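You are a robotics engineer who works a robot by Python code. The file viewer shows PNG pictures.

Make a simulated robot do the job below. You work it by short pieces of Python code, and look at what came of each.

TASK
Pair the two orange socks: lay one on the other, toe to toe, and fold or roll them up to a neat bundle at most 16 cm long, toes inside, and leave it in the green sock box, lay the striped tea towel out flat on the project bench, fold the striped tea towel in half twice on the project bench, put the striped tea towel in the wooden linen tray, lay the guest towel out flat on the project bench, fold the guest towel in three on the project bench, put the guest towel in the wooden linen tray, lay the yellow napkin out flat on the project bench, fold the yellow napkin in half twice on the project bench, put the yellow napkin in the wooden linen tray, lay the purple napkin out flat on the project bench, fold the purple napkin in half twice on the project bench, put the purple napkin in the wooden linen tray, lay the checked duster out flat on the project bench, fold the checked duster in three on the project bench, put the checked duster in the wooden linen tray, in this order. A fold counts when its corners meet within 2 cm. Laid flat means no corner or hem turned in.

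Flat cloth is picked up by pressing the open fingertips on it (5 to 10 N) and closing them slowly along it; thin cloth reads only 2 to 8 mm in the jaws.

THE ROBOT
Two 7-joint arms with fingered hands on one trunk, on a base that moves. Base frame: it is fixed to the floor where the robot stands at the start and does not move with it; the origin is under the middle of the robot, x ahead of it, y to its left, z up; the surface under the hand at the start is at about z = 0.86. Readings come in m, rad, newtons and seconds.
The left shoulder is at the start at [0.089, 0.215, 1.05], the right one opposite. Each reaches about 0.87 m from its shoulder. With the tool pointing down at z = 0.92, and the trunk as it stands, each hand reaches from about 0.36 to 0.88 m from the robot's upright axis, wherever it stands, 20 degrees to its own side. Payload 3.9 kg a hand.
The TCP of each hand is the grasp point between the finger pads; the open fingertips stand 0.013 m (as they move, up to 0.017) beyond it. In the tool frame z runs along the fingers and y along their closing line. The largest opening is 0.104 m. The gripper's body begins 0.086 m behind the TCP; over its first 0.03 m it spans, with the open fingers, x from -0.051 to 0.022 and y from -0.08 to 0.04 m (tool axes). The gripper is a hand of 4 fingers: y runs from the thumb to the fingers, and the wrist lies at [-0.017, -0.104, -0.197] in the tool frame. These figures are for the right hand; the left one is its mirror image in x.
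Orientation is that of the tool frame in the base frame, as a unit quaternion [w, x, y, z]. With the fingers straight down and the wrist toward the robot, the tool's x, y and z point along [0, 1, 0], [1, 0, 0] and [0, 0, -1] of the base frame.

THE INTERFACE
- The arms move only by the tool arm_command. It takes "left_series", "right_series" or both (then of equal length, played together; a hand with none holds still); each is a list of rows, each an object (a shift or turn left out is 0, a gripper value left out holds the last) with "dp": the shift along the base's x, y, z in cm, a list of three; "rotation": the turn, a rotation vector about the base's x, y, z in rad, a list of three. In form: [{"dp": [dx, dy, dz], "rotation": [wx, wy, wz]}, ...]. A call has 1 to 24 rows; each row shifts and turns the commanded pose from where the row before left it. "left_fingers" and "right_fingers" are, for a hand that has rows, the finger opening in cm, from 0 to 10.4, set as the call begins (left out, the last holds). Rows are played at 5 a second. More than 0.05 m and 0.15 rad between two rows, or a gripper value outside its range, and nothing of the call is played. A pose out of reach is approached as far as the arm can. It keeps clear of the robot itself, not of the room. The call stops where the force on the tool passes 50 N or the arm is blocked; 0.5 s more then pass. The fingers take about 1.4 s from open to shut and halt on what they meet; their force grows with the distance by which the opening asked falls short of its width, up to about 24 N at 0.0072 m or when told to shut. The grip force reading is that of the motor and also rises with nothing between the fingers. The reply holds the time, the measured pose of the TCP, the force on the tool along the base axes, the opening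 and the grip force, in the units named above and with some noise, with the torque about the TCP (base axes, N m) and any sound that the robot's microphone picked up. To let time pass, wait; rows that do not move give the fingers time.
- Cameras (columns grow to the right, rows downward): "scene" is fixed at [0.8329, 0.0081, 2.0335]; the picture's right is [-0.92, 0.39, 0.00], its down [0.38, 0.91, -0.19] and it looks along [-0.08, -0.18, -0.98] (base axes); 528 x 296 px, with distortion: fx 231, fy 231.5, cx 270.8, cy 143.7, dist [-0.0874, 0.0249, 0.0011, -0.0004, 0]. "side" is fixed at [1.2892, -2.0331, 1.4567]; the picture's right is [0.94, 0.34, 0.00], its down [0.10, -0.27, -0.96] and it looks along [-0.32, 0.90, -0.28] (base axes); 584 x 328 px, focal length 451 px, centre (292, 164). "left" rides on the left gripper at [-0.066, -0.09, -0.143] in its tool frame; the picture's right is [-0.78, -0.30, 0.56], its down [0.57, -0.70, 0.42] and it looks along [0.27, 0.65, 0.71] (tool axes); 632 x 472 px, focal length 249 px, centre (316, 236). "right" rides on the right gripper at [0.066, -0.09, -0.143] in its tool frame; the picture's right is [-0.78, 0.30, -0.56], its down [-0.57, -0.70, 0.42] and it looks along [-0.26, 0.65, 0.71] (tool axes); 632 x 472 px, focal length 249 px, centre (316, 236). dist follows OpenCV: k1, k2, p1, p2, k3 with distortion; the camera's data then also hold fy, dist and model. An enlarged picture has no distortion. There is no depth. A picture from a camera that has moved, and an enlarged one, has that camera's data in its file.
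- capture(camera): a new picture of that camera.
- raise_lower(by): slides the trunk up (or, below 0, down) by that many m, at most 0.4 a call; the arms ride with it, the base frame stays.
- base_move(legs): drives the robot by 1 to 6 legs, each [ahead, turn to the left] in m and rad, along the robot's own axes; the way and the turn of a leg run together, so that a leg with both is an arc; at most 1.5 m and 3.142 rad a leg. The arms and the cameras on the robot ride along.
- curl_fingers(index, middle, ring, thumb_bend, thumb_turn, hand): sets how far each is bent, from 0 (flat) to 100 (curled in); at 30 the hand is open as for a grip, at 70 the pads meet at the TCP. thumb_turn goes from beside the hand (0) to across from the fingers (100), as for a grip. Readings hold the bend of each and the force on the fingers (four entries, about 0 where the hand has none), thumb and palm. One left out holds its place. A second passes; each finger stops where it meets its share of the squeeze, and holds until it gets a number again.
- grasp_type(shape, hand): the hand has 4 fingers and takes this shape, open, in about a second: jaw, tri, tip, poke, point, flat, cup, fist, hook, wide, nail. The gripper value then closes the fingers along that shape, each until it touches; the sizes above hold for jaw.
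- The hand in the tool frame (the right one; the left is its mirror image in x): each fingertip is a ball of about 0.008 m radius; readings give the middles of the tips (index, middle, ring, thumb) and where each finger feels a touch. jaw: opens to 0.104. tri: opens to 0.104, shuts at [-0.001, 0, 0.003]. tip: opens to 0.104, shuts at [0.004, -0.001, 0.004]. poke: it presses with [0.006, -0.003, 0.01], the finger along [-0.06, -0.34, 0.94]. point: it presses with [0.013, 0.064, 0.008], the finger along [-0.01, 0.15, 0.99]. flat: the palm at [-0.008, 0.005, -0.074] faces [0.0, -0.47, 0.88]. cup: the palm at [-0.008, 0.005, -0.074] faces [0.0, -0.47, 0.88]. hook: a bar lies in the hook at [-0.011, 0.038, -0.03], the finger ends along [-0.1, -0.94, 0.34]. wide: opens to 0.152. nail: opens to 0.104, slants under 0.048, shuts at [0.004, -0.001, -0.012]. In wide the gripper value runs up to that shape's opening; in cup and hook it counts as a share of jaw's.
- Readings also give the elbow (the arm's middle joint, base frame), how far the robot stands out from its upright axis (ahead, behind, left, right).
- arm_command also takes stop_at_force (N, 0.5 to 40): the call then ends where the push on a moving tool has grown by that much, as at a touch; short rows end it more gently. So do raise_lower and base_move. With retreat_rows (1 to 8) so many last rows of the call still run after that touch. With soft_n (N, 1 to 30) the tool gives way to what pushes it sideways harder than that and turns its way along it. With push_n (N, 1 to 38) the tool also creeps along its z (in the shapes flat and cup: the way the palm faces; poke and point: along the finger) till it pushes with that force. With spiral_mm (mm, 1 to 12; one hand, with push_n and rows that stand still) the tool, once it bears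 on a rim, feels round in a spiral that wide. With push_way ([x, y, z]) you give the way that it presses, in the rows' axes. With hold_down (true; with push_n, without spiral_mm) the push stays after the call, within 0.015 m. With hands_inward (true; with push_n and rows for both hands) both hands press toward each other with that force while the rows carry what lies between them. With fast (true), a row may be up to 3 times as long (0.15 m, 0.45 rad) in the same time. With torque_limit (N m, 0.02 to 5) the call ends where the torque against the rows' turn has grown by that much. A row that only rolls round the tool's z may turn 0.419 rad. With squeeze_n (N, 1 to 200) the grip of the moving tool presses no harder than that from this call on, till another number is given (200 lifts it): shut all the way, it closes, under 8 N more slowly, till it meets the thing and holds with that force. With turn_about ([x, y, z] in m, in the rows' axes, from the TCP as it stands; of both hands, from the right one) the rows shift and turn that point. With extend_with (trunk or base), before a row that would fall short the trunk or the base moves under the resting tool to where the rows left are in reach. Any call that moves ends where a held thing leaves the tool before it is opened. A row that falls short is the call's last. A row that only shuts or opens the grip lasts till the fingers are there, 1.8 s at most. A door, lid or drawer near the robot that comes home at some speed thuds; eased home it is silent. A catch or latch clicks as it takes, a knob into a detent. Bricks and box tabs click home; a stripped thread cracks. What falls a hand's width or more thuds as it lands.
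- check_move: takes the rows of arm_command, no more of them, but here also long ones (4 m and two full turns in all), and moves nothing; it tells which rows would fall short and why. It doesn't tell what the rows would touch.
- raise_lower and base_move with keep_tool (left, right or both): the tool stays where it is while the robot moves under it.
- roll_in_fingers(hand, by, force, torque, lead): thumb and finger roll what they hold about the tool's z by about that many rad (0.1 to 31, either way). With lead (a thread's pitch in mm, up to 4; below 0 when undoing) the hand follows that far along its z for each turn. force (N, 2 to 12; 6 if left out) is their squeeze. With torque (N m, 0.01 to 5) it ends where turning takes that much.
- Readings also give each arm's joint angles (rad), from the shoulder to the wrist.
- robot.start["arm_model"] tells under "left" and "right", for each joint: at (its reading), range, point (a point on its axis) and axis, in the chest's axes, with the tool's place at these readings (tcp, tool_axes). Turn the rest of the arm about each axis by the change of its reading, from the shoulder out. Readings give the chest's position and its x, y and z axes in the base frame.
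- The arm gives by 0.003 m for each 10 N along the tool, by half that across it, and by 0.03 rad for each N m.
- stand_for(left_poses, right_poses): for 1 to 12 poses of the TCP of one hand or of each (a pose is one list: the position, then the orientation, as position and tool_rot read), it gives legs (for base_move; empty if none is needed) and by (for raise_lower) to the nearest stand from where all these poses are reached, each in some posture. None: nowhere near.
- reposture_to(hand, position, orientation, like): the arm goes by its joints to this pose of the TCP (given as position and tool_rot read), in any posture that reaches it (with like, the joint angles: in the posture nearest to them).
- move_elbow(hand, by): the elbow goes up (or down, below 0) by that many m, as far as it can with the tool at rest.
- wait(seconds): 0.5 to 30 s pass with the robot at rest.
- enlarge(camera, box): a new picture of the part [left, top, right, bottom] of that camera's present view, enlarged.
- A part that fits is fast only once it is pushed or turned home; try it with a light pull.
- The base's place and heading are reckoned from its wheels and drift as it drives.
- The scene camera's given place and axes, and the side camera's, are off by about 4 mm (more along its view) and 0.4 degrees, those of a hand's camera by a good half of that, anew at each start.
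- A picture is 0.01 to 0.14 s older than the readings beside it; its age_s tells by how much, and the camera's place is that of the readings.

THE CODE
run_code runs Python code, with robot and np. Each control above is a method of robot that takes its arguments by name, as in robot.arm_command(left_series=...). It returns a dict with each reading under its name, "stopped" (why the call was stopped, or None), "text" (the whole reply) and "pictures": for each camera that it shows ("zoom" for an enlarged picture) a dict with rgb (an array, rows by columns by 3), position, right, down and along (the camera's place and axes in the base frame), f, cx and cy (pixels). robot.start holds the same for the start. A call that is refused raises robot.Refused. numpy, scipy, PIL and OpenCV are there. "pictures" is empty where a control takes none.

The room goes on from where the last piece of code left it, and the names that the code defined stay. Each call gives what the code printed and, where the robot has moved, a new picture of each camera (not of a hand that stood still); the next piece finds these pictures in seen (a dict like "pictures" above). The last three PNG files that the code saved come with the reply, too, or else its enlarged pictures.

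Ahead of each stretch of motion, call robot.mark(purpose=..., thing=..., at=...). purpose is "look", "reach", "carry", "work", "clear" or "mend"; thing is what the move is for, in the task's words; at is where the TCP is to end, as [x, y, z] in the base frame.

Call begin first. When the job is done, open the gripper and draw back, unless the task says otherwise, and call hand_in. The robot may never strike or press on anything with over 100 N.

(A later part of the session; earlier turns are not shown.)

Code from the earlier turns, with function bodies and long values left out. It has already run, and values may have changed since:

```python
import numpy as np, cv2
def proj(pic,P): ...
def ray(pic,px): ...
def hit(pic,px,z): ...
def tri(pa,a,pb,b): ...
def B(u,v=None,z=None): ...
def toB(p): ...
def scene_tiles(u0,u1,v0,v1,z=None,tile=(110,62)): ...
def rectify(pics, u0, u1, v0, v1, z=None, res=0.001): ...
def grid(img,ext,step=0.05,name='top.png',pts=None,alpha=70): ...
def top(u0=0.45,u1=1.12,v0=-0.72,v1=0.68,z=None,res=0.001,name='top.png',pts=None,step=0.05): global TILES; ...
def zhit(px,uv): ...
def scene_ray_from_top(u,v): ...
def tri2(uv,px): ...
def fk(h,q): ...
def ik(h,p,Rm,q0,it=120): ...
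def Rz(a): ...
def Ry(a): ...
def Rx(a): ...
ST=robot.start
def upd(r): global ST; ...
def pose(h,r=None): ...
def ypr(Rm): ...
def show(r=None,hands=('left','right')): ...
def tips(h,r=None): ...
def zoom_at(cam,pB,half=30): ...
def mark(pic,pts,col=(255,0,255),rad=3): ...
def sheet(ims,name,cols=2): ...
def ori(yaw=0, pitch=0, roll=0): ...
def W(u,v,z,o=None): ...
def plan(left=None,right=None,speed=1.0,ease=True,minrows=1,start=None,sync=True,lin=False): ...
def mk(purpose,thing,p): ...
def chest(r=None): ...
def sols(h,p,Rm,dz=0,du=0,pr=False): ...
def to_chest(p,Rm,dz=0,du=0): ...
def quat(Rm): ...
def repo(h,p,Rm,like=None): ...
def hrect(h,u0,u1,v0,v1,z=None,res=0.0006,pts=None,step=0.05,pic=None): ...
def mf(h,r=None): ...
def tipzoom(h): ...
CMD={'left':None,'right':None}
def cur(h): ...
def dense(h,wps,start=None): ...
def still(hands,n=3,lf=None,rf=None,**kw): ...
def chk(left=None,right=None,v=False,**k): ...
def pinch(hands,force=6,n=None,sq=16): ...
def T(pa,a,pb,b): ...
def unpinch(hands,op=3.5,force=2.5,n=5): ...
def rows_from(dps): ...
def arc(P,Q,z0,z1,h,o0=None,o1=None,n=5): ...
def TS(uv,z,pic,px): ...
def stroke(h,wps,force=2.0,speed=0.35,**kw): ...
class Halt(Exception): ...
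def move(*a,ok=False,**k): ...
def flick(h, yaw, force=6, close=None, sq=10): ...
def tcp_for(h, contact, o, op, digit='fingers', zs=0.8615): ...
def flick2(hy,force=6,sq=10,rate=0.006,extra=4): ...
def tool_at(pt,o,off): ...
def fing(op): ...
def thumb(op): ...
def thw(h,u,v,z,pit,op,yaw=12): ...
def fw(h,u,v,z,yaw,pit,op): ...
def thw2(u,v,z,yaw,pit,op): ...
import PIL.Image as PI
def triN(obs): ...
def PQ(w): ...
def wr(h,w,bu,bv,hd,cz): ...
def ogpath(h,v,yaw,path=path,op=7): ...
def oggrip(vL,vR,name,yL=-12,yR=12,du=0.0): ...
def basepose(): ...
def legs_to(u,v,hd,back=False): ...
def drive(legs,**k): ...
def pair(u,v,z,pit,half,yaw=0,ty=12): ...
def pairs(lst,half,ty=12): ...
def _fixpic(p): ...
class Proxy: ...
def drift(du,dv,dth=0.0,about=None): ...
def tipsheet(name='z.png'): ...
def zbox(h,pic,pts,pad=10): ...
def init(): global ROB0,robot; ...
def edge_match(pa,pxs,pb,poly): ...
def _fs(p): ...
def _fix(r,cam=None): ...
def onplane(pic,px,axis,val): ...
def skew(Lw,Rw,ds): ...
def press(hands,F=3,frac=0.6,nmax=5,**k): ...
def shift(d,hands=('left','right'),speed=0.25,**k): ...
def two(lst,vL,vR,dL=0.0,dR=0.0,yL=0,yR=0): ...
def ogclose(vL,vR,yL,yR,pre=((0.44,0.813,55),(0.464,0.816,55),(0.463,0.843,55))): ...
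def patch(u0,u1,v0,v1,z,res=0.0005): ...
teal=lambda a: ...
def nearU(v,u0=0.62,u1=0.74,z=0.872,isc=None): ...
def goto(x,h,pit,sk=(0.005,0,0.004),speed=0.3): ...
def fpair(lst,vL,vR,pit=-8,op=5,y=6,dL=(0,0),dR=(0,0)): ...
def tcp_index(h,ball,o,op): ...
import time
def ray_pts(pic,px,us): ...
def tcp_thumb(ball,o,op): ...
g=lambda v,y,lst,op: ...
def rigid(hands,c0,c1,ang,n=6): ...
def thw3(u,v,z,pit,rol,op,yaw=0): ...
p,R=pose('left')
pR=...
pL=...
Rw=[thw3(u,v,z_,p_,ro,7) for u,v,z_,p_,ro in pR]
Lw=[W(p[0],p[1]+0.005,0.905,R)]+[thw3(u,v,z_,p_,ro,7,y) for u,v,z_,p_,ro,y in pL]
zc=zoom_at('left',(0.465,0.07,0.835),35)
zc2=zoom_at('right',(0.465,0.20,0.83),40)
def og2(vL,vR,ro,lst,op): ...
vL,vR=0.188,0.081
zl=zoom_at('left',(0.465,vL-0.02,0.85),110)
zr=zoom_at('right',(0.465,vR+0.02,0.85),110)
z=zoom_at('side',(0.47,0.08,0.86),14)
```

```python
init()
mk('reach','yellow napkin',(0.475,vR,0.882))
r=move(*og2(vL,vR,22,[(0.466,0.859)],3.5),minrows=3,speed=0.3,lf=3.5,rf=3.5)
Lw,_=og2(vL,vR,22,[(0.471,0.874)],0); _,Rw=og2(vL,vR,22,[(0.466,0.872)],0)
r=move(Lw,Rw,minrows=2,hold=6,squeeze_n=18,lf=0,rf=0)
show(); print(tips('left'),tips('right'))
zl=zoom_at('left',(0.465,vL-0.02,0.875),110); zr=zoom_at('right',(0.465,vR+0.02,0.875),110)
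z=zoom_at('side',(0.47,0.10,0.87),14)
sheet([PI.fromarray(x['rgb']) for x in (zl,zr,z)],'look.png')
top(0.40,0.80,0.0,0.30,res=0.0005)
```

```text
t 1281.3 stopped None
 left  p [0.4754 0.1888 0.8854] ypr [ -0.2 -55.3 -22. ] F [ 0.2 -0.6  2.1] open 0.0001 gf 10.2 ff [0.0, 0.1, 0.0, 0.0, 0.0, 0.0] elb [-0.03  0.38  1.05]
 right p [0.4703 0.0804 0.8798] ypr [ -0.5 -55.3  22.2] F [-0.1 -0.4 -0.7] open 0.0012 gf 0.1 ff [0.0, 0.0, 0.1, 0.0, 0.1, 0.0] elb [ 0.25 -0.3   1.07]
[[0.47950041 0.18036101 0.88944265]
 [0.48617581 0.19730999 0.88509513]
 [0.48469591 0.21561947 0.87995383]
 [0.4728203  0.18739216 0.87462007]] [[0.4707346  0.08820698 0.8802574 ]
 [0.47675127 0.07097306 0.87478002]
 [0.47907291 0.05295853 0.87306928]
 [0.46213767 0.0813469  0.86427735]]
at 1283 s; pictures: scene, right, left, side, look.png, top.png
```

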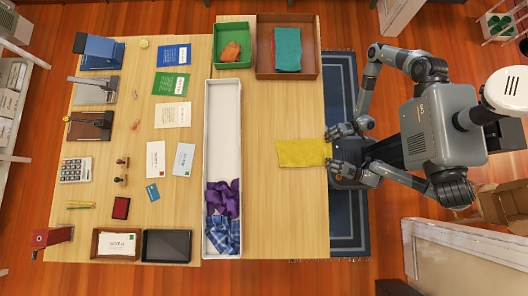

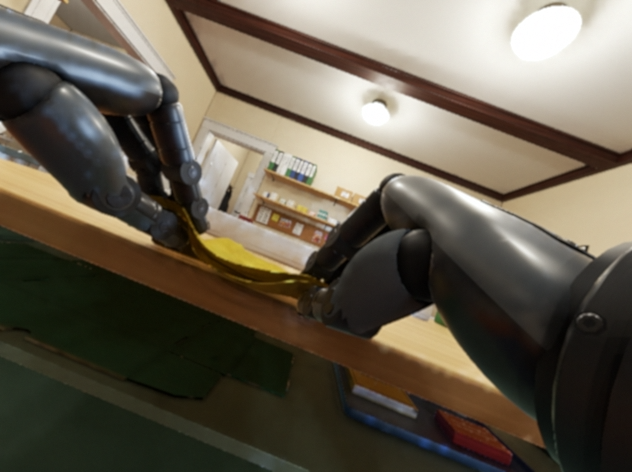

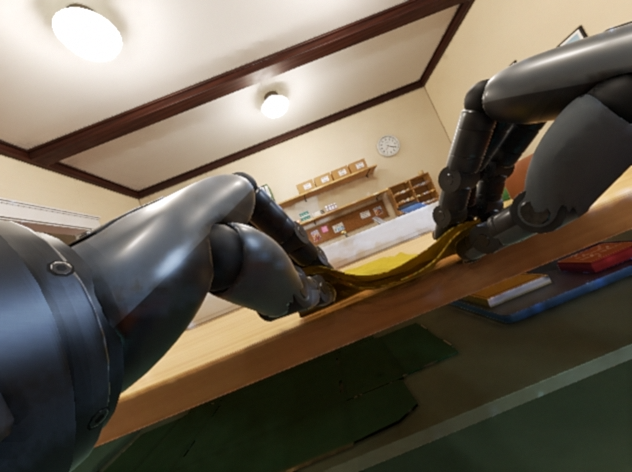

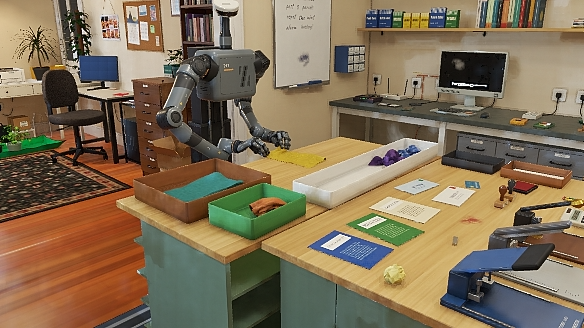

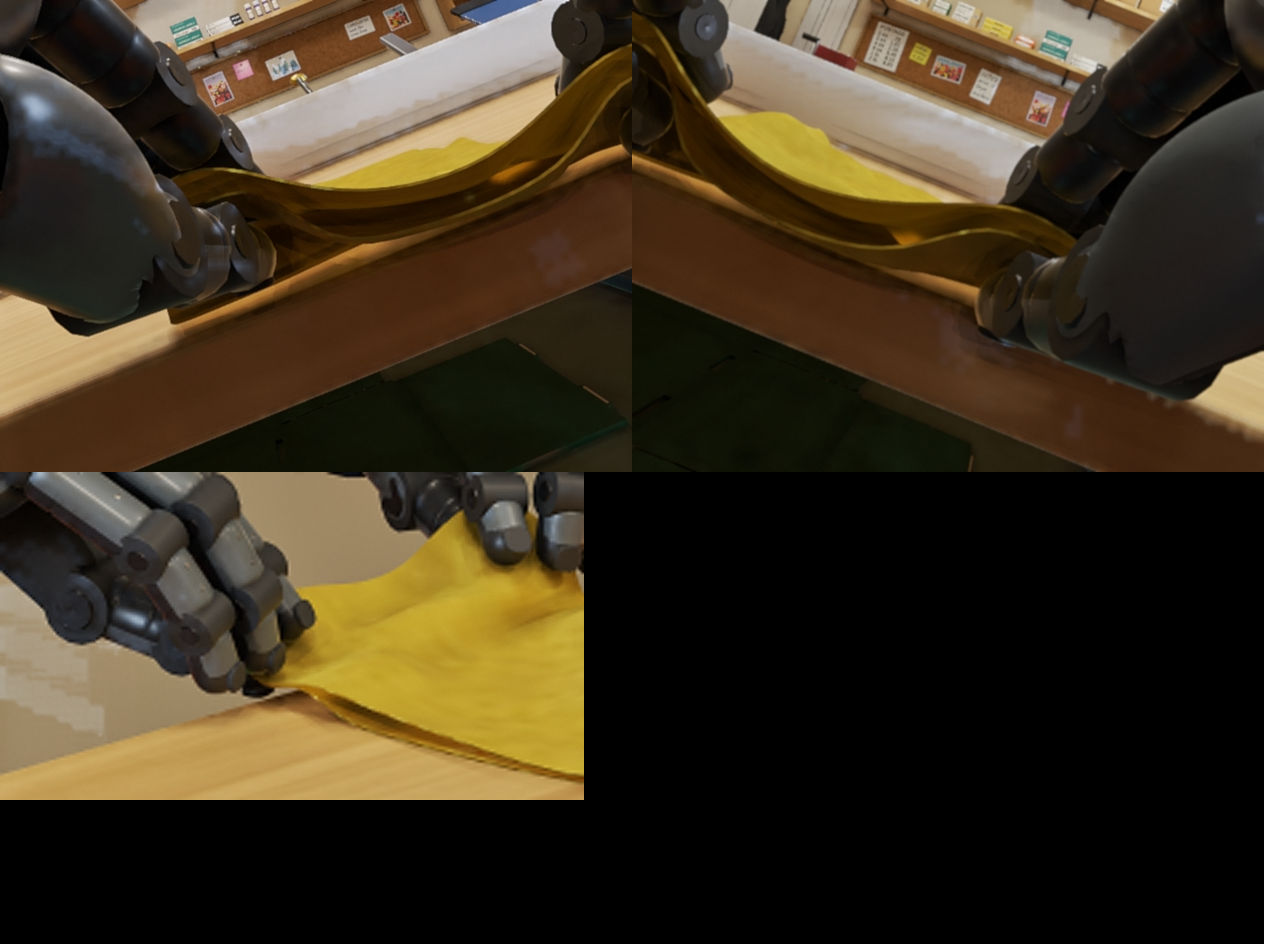

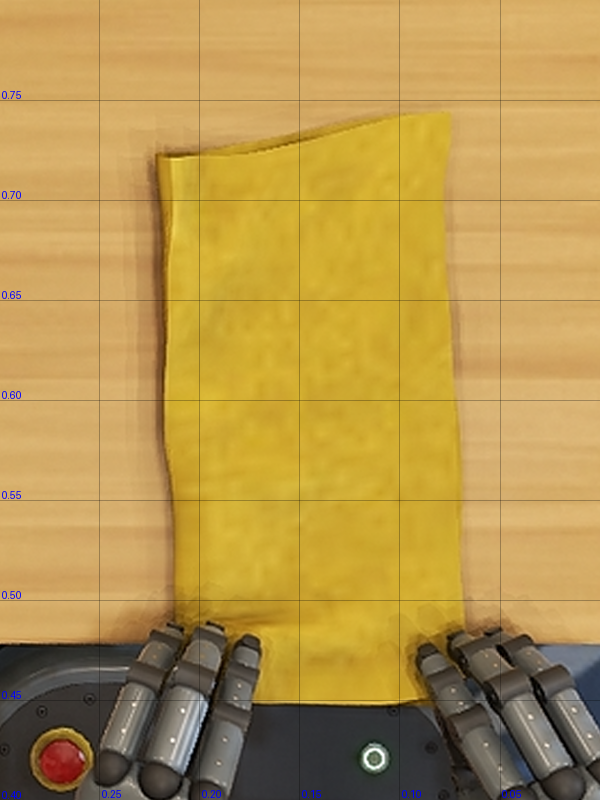

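```python
init()
still(['left','right'],2,squeeze_n=18)
print(ST['left_gripper_force'],ST['right_gripper_force'],ST['left_opening'],ST['right_opening'])
def sp(lst,vL,vR,ro=22,dL=(0,0)): return [W(u+dL[0],vL,z_+dL[1],ori(0,p_,-ro)) for u,z_,p_ in lst],[W(u,vR,z_,ori(0,p_,ro)) for u,z_,p_ in lst]
Lw,Rw=sp([(0.49,0.925,48),(0.535,0.975,34),(0.58,1.04,22),(0.605,1.11,12),(0.61,1.18,6)],0.189,0.080)
if ST['right_gripper_force']>12 and chk(Lw,Rw):
    mk('work','yellow napkin',Rw[-1][0])
    r=move(Lw,Rw,speed=0.45)
    show(); print(np.round(ST['right_joint angles'],2),np.round(ST['left_joint angles'],2))
    time.sleep(2.5)
    z=zoom_at('side',(0.61,0.13,1.03),55); zl=zoom_at('left',(0.61,0.12,0.95),110); zr=zoom_at('right',(0.61,0.12,0.95),110); z2=zoom_at('side',(0.61,0.12,0.92),20)
    sheet([PI.fromarray(x['rgb']) for x in (zl,zr,z,z2)],'look.png')
```

```text
18.6 17.8 0.0001 0.0001
t 1288.0 stopped None
 left  p [0.6092 0.189  1.1799] ypr [  0.1  -5.7 -21.9] F [ 0.5  0.3 -0.6] open 0.0001 gf 18.3 ff [0.1, 0.0, 0.1, 0.1, 0.0, 0.0] elb [0.34 0.38 1.04]
 right p [0.6117 0.0802 1.1806] ypr [-0.1 -6.1 21.6] F [-0.9 -0.2 -0.6] open 0.0001 gf 18.3 ff [0.1, 0.0, 0.1, 0.1, 0.1, 0.0] elb [ 0.36 -0.33  1.29]
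[ 1.14  1.27 -1.    2.44  0.88 -1.17  1.67] [ 0.51  0.22 -0.31  2.36  0.32 -1.87  0.85]
at 1292 s; pictures: scene, right, left, side, look.png
```

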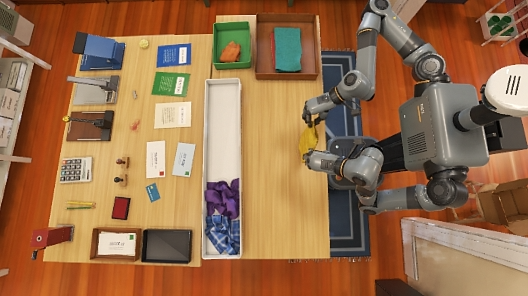

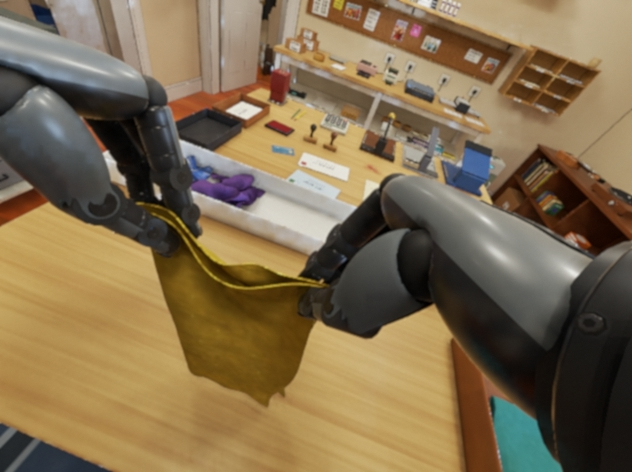

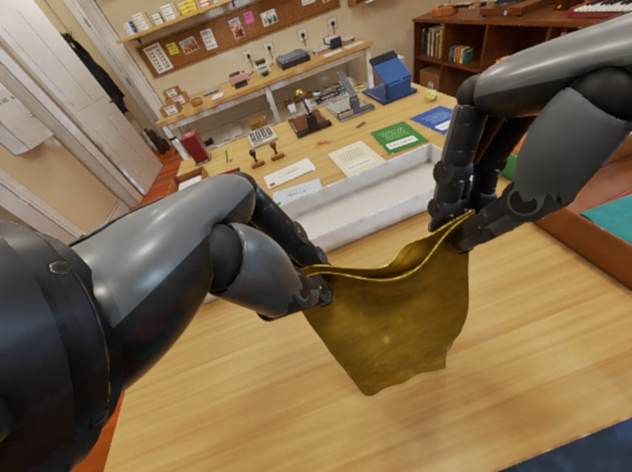

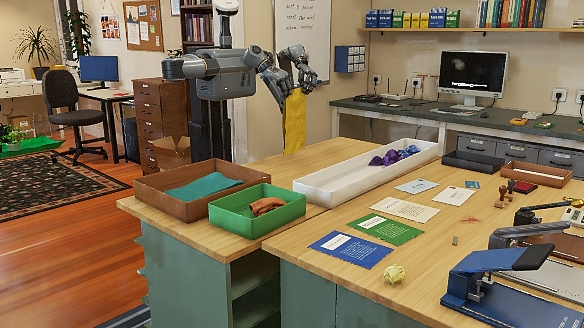

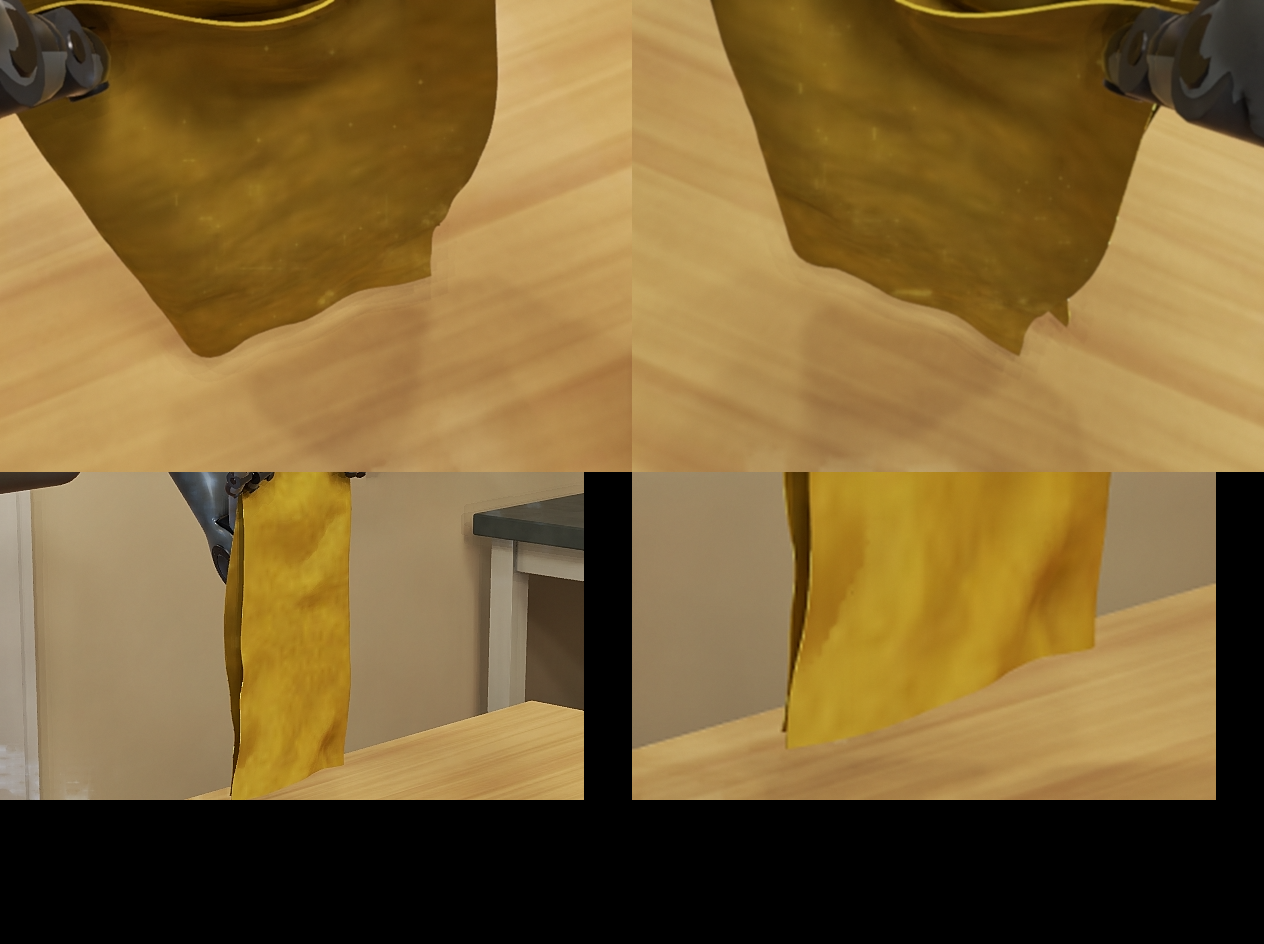

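```python
init()
b=triN([(zr,(387,355)),(zl,(431,275)),(z2,(150,260))]) if False else T(zr,(387,355),z2,(150,260))
print('B',b,T(zr,(387,355),zl,(431,275)))
t=T(zr,(435,327),z2,(154,276)); print('T',t, np.linalg.norm(b[0]-t[0]))
print('crease end',T(zl,(210,357),z2,(462,175)),T(zr,(170,262),z2,(462,175)))
```

```text
B (array([0.59 , 0.069, 0.898]), np.float64(0.0032)) (array([0.591, 0.067, 0.888]), np.float64(0.0016))
T (array([0.608, 0.051, 0.9  ]), np.float64(0.0036)) 0.025534290669607426
crease end (array([0.6  , 0.195, 0.901]), np.float64(0.0185)) (array([0.598, 0.194, 0.899]), np.float64(0.024))
at 1292 s; pictures: none, as the robot has not moved
```

```python
init()
Lw,Rw=sp([(0.595,1.16,6),(0.615,1.137,4),(0.645,1.119,2),(0.70,1.072,-3),(0.755,1.02,-8),(0.79,0.992,-10)],0.190,0.079)
if chk(Lw,Rw):
    mk('work','yellow napkin',Rw[-1][0])
    r=move(Lw,Rw,speed=0.35)
    show()
    z=zoom_at('side',(0.68,0.11,0.90),36); z2=zoom_at('side',(0.62,0.08,0.865),9)
    sheet([hrect('left',0.55,0.82,0.0,0.27,res=0.0005),hrect('right',0.55,0.82,0.0,0.27,res=0.0005)]+[PI.fromarray(x['rgb']) for x in (z,z2)],'look.png')
    top(0.52,0.85,0.0,0.30,res=0.0005)
```

```text
t 1299.8 stopped None
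 left  p [0.7899 0.1901 0.9927] ypr [ -0.1  10.1 -21.7] F [-0.7  0.1  0.2] open 0.0001 gf 18.7 ff [0.1, 0.0, 0.1, 0.1, 0.0, 0.0] elb [0.39 0.36 1.07]
 right p [0.7923 0.0798 0.9909] ypr [-0.1  9.8 21.7] F [ 0.2  0.6 -0.4] open 0.0001 gf 18.0 ff [0.0, 0.0, 0.0, 0.0, 0.1, 0.0] elb [ 0.44 -0.22  1.21]
at 1302 s; pictures: scene, right, left, side, look.png, top.png
```

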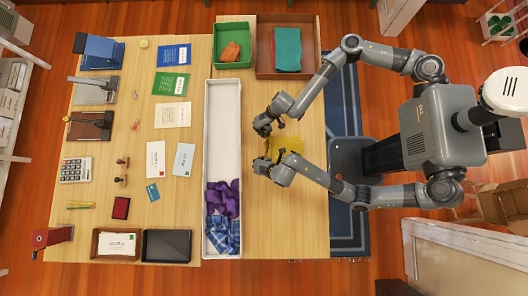

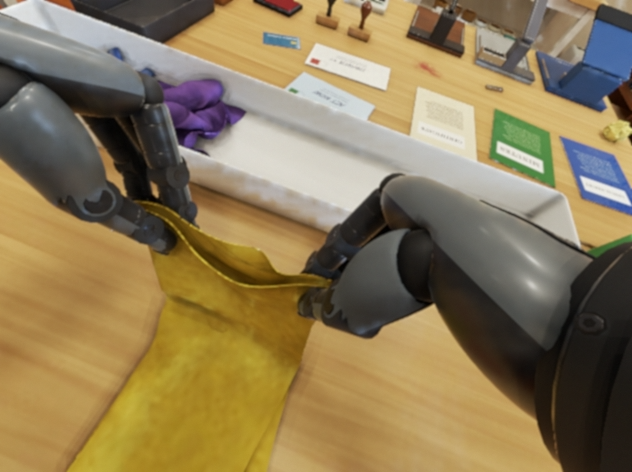

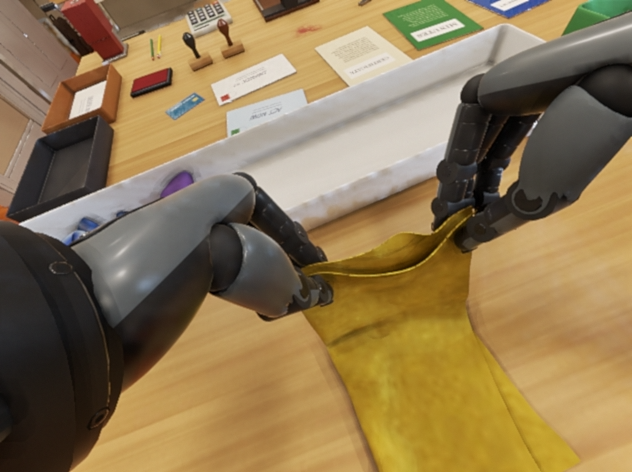

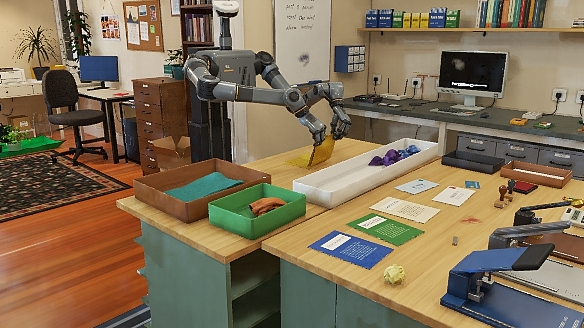

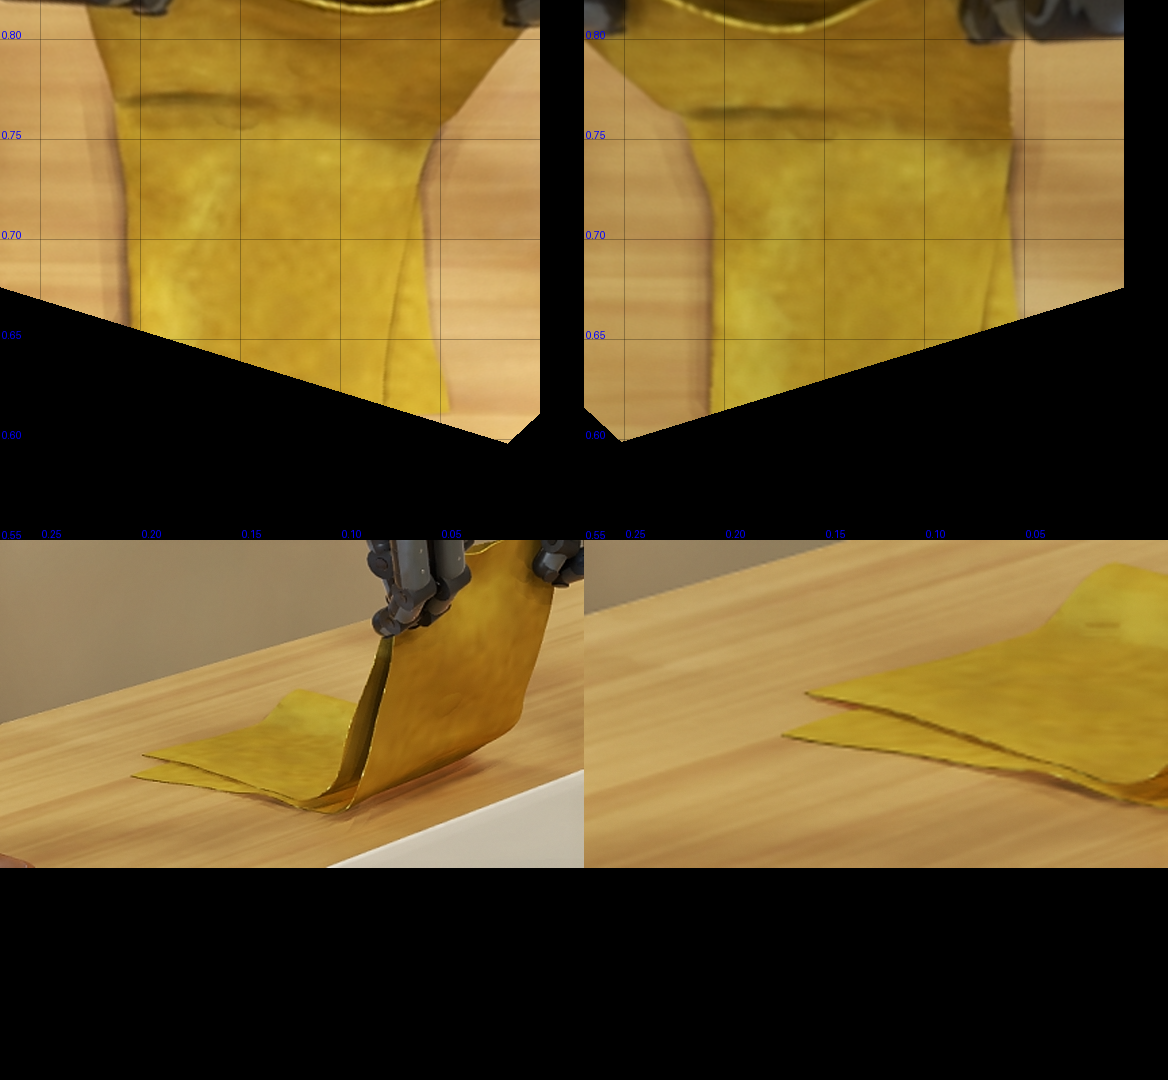

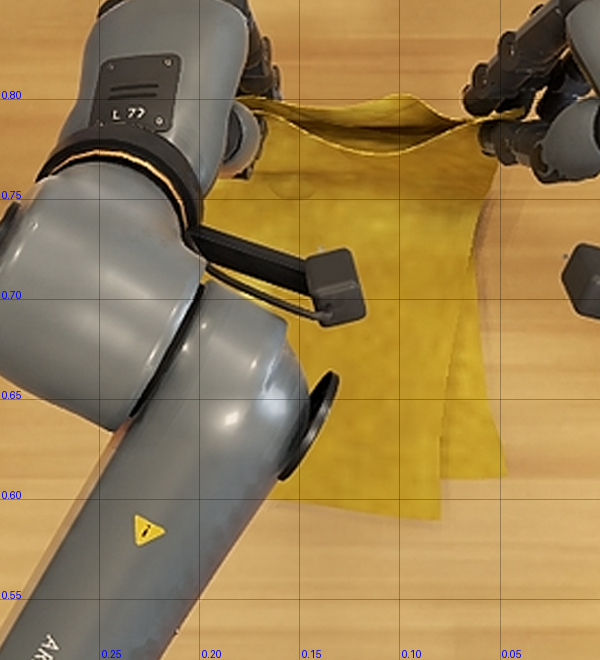

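```python
init()
Lw,Rw=sp([(0.79,1.06,-3),(0.80,1.13,4),(0.825,1.17,10)],0.190,0.079)
L2,R2=sp([(0.83,1.152,12),(0.81,1.137,12),(0.755,1.128,14),(0.725,1.117,16),(0.67,1.065,21),(0.61,1.01,27),(0.575,0.98,31)],0.190,0.079)
if chk(Lw+L2,Rw+R2):
    mk('mend','yellow napkin',Rw[-1][0])
    r=move(Lw,Rw,speed=0.45)
    time.sleep(2.0)
    z=zoom_at('side',(0.825,0.12,0.92),20); zr=zoom_at('right',(0.825,0.12,0.93),110)
    sheet([PI.fromarray(x['rgb']) for x in (zr,z)],'look.png')
```

```text
at 1311 s; pictures: scene, right, left, side, look.png
```

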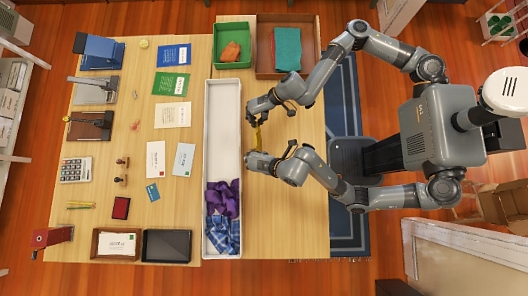

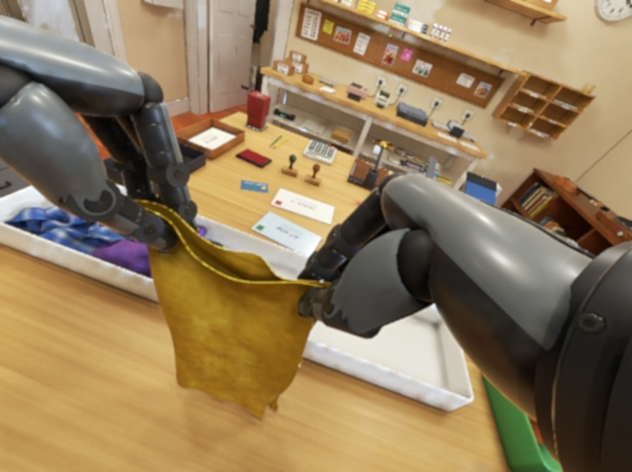

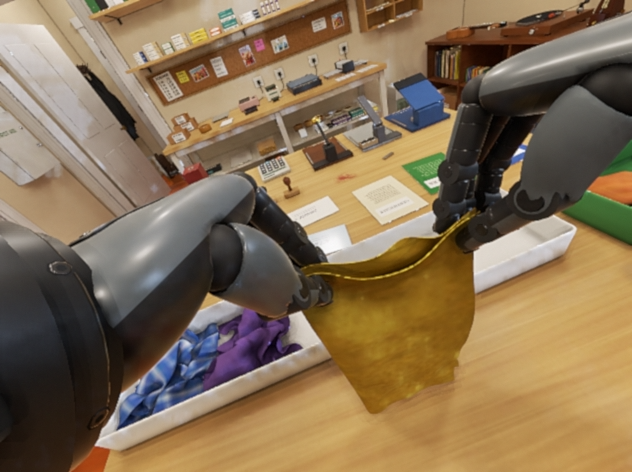

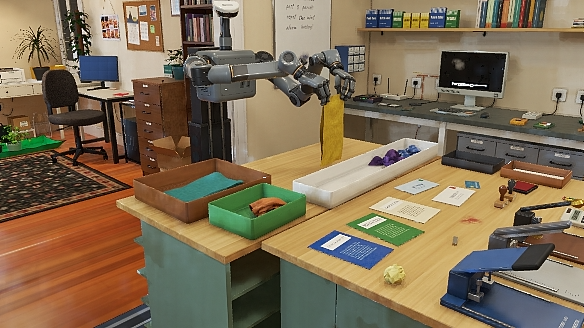

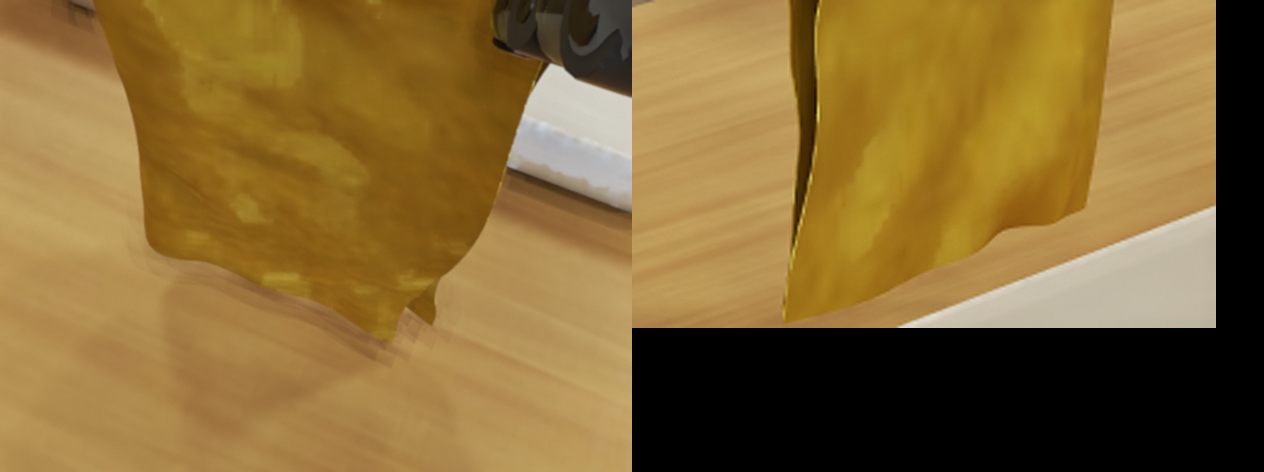

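```python
init()
mk('work','yellow napkin',R2[-1][0])
r=move(L2,R2,speed=0.35)
show()
z=zoom_at('side',(0.68,0.11,0.90),36); z2=zoom_at('side',(0.76,0.08,0.865),9)
sheet([hrect('left',0.6,0.87,0.0,0.27,res=0.0005),hrect('right',0.6,0.87,0.0,0.27,res=0.0005)]+[PI.fromarray(x['rgb']) for x in (z,z2)],'look.png')
top(0.52,0.85,0.0,0.30,res=0.0005)
```

```text
t 1315.7 stopped None
 left  p [0.5743 0.1902 0.9788] ypr [  0.2 -31.  -21.7] F [-0.3 -0.6 -1. ] open 0.0001 gf 17.4 ff [0.0, 0.0, 0.0, 0.0, 0.0, 0.0] elb [0.08 0.4  0.99]
 right p [0.5737 0.0777 0.98  ] ypr [ -0.1 -30.6  22. ] F [ 0.2 -0.3  0.6] open 0.0001 gf 17.9 ff [0.0, 0.1, 0.0, 0.0, 0.0, 0.1] elb [ 0.28 -0.33  1.12]
at 1318 s; pictures: scene, right, left, side, look.png, top.png
```

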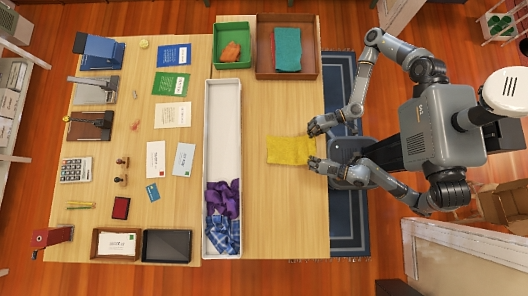

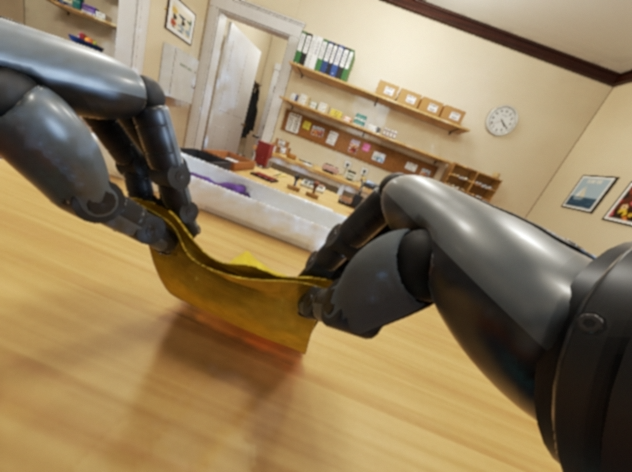

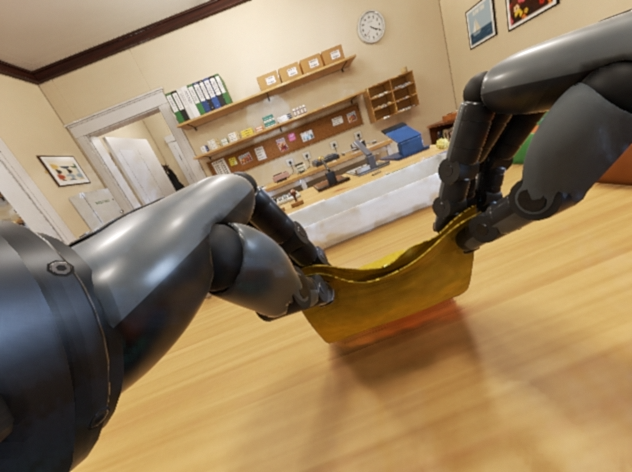

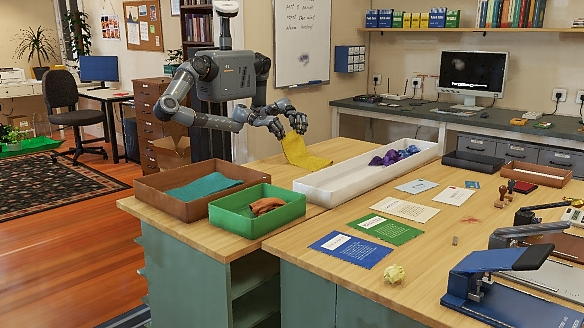

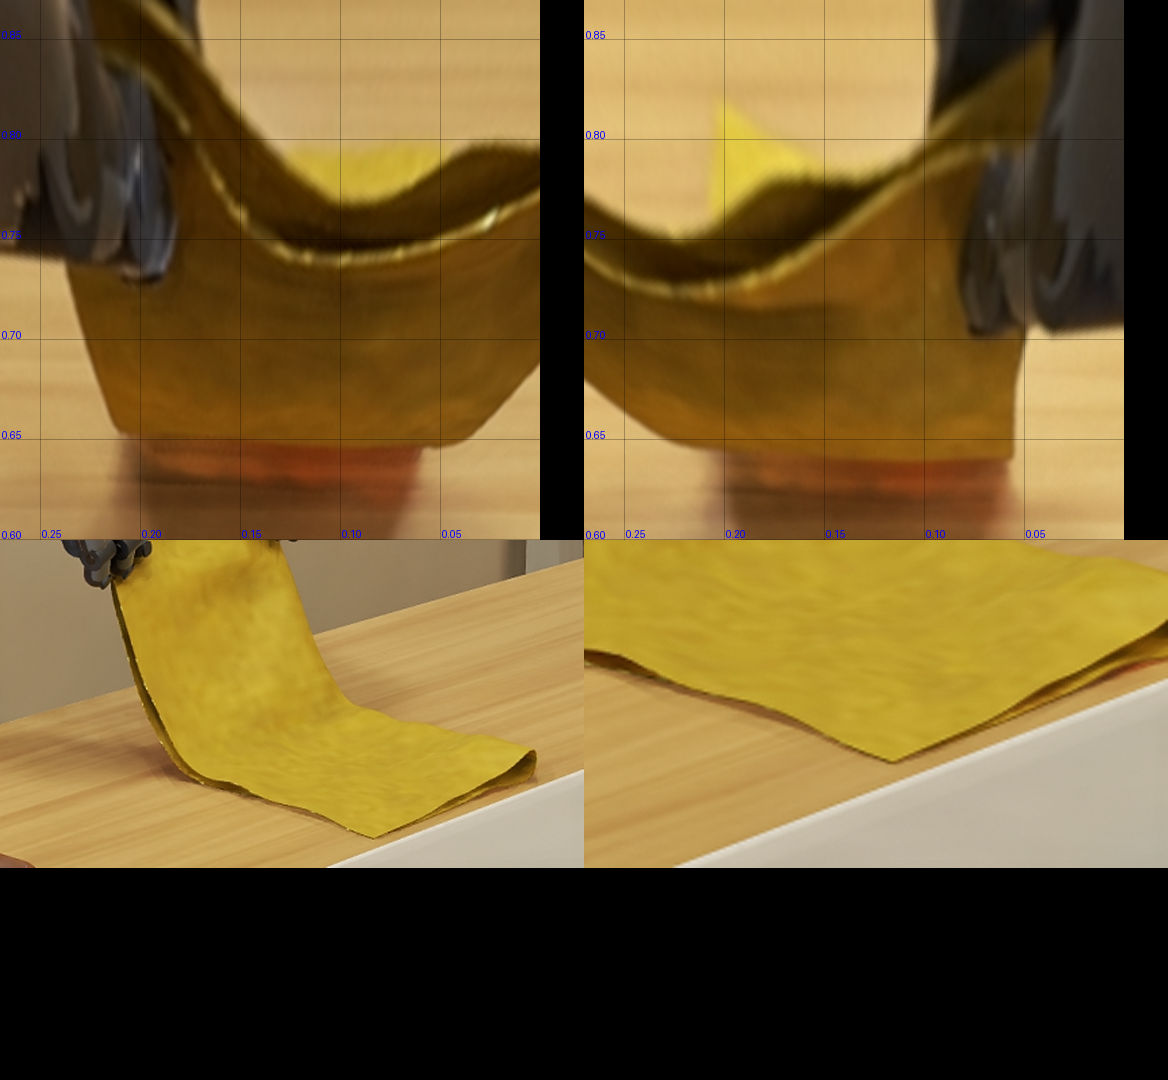

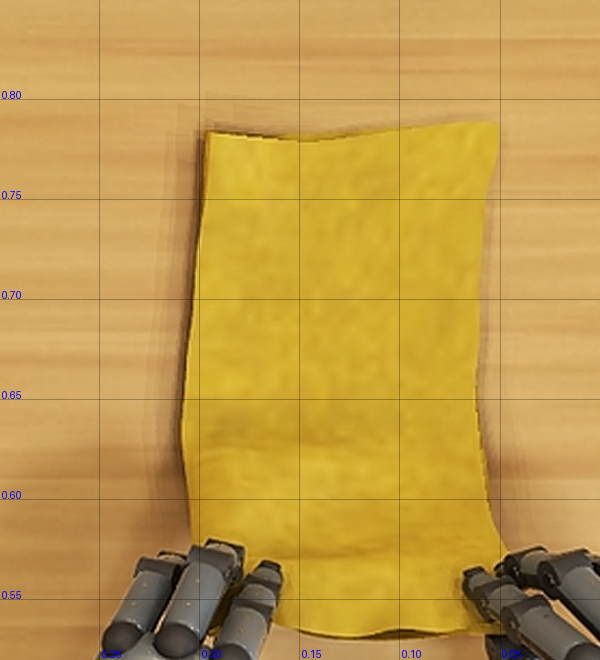

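```python
init()
zz=[zoom_at('side',(0.78,0.10,0.865),6) for i in range(4)]
z=zz[0]; a=np.mean([x['rgb'].astype(float) for x in zz],0)
im=PI.fromarray(np.clip((a-40)*1.45,0,255).astype(np.uint8)).crop((60,60,584,290)).resize((1310,575),PI.LANCZOS); im.save('big.png')
zs=zoom_at('scene',(0.77,0.12,0.863),12)
b=zs['rgb'].astype(float); g=b[...,1]; from scipy.ndimage import gaussian_filter
g=gaussian_filter(g,3); PI.fromarray(np.clip((g-np.median(g[100:200,280:500]))*10+128,0,255).astype(np.uint8)).resize((1056,592)).save('shade.png')
```

```text
at 1323 s; pictures: big.png, shade.png
```

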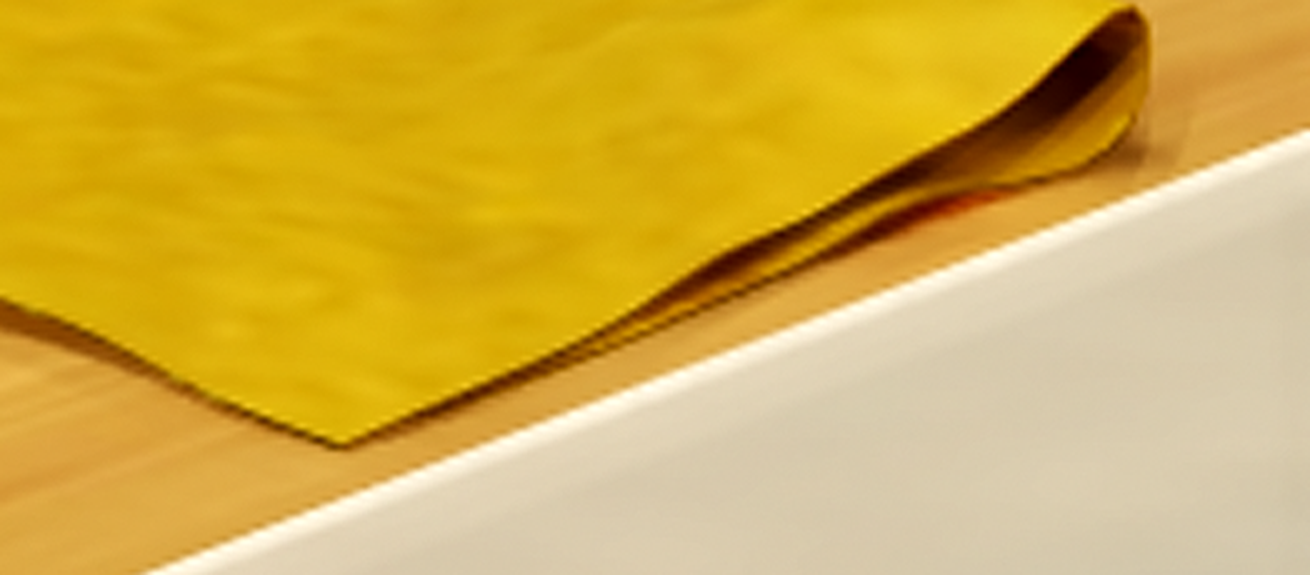

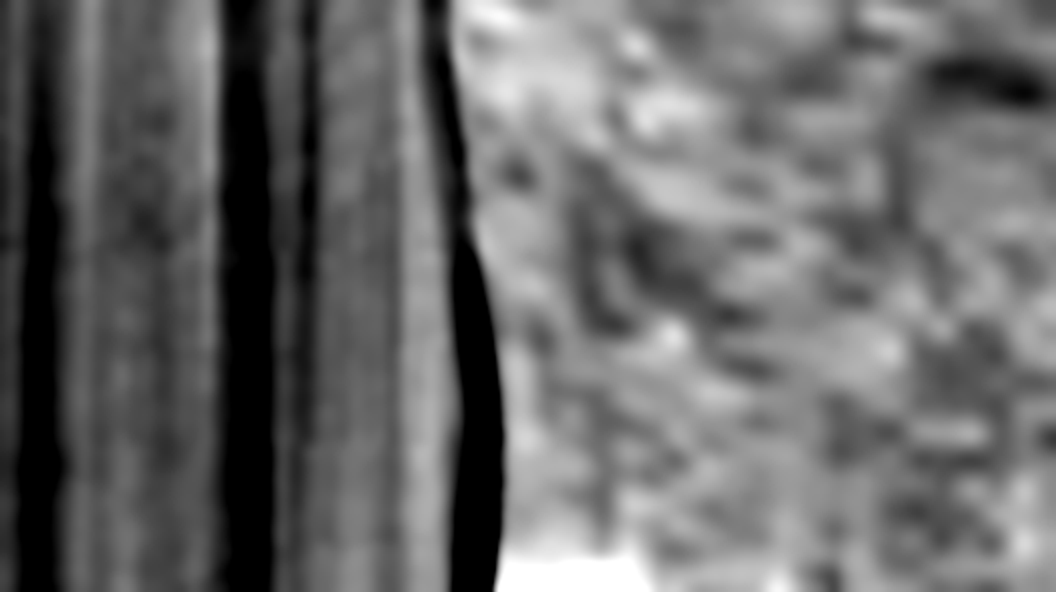

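```python
init()
cv=lambda p:(60+p[0]/2.5,60+p[1]/2.5)
def onU(px):
    u=0.784
    for i in range(4):
        ray=onplane(z,px,0,u); u=np.interp(ray[1],[0.05,0.09,0.14,0.17,0.197],[0.788,0.785,0.779,0.781,0.784])
    return onplane(z,px,0,u)
Tp=np.array([onU(cv(p)) for p in [(343,446),(500,380),(620,316),(720,254),(810,214),(900,165),(1000,108),(1070,48),(1130,6),(1148,30),(1147,90),(1130,128),(1080,165),(990,188),(910,205),(820,255),(700,310),(600,350),(490,388)]])
print(Tp.tolist()); print(np.cumsum(np.linalg.norm(np.diff(Tp,axis=0),axis=1)).round(3))
print([onplane(z,cv(p),2,0.8625) for p in [(820,255),(700,310),(600,350),(490,388)]])
```

```text
[[0.788, 0.049, 0.863], [0.786, 0.078, 0.863], [0.784, 0.102, 0.865], [0.781, 0.122, 0.867], [0.779, 0.141, 0.867], [0.78, 0.156, 0.869], [0.781, 0.172, 0.872], [0.782, 0.183, 0.877], [0.784, 0.193, 0.88], [0.784, 0.196, 0.877], [0.784, 0.196, 0.87], [0.784, 0.193, 0.866], [0.783, 0.185, 0.863], [0.781, 0.171, 0.863], [0.78, 0.158, 0.864], [0.779, 0.143, 0.861], [0.782, 0.118, 0.861], [0.784, 0.098, 0.862], [0.786, 0.077, 0.863]]
[0.029 0.053 0.074 0.093 0.108 0.124 0.136 0.147 0.151 0.158 0.163 0.172
 0.186 0.199 0.214 0.239 0.26  0.281]
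[array([0.782, 0.14 , 0.862]), array([0.785, 0.115, 0.862]), array([0.786, 0.096, 0.862]), array([0.786, 0.077, 0.862])]
at 1323 s; pictures: none, as the robot has not moved
```

```python
init()
Lw,Rw=sp([(0.535,0.955,37),(0.50,0.937,42)],0.180,0.068)
if chk(Lw,Rw):
    mk('work','yellow napkin',Rw[-1][0])
    r=move(Lw,Rw,speed=0.3)
    show()
    zc=zoom_at('left',pose('right')[0],45); z2=zoom_at('side',pose('right')[0],10); zc2=zoom_at('right',pose('left')[0],45); z3=zoom_at('side',(0.75,0.10,0.865),6)
    sheet([PI.fromarray(x['rgb']) for x in (zc,zc2,z2,z3)],'look.png')
    top(0.42,0.82,0.0,0.30,res=0.0005)
```

```text
t 1328.2 stopped None
 left  p [0.4994 0.1803 0.9366] ypr [  0.5 -42.1 -22. ] F [-0.6 -0.9 -0.5] open 0.0001 gf 18.2 ff [0.0, 0.0, 0.0, 0.0, 0.0, 0.0] elb [-0.03  0.32  1.04]
 right p [0.4975 0.0687 0.9365] ypr [ -0.1 -41.8  22.1] F [0.4 0.9 0.3] open 0.0001 gf 18.0 ff [0.0, 0.0, 0.0, 0.0, 0.0, 0.1] elb [ 0.23 -0.34  1.1 ]
at 1331 s; pictures: scene, right, left, side, look.png, top.png
```

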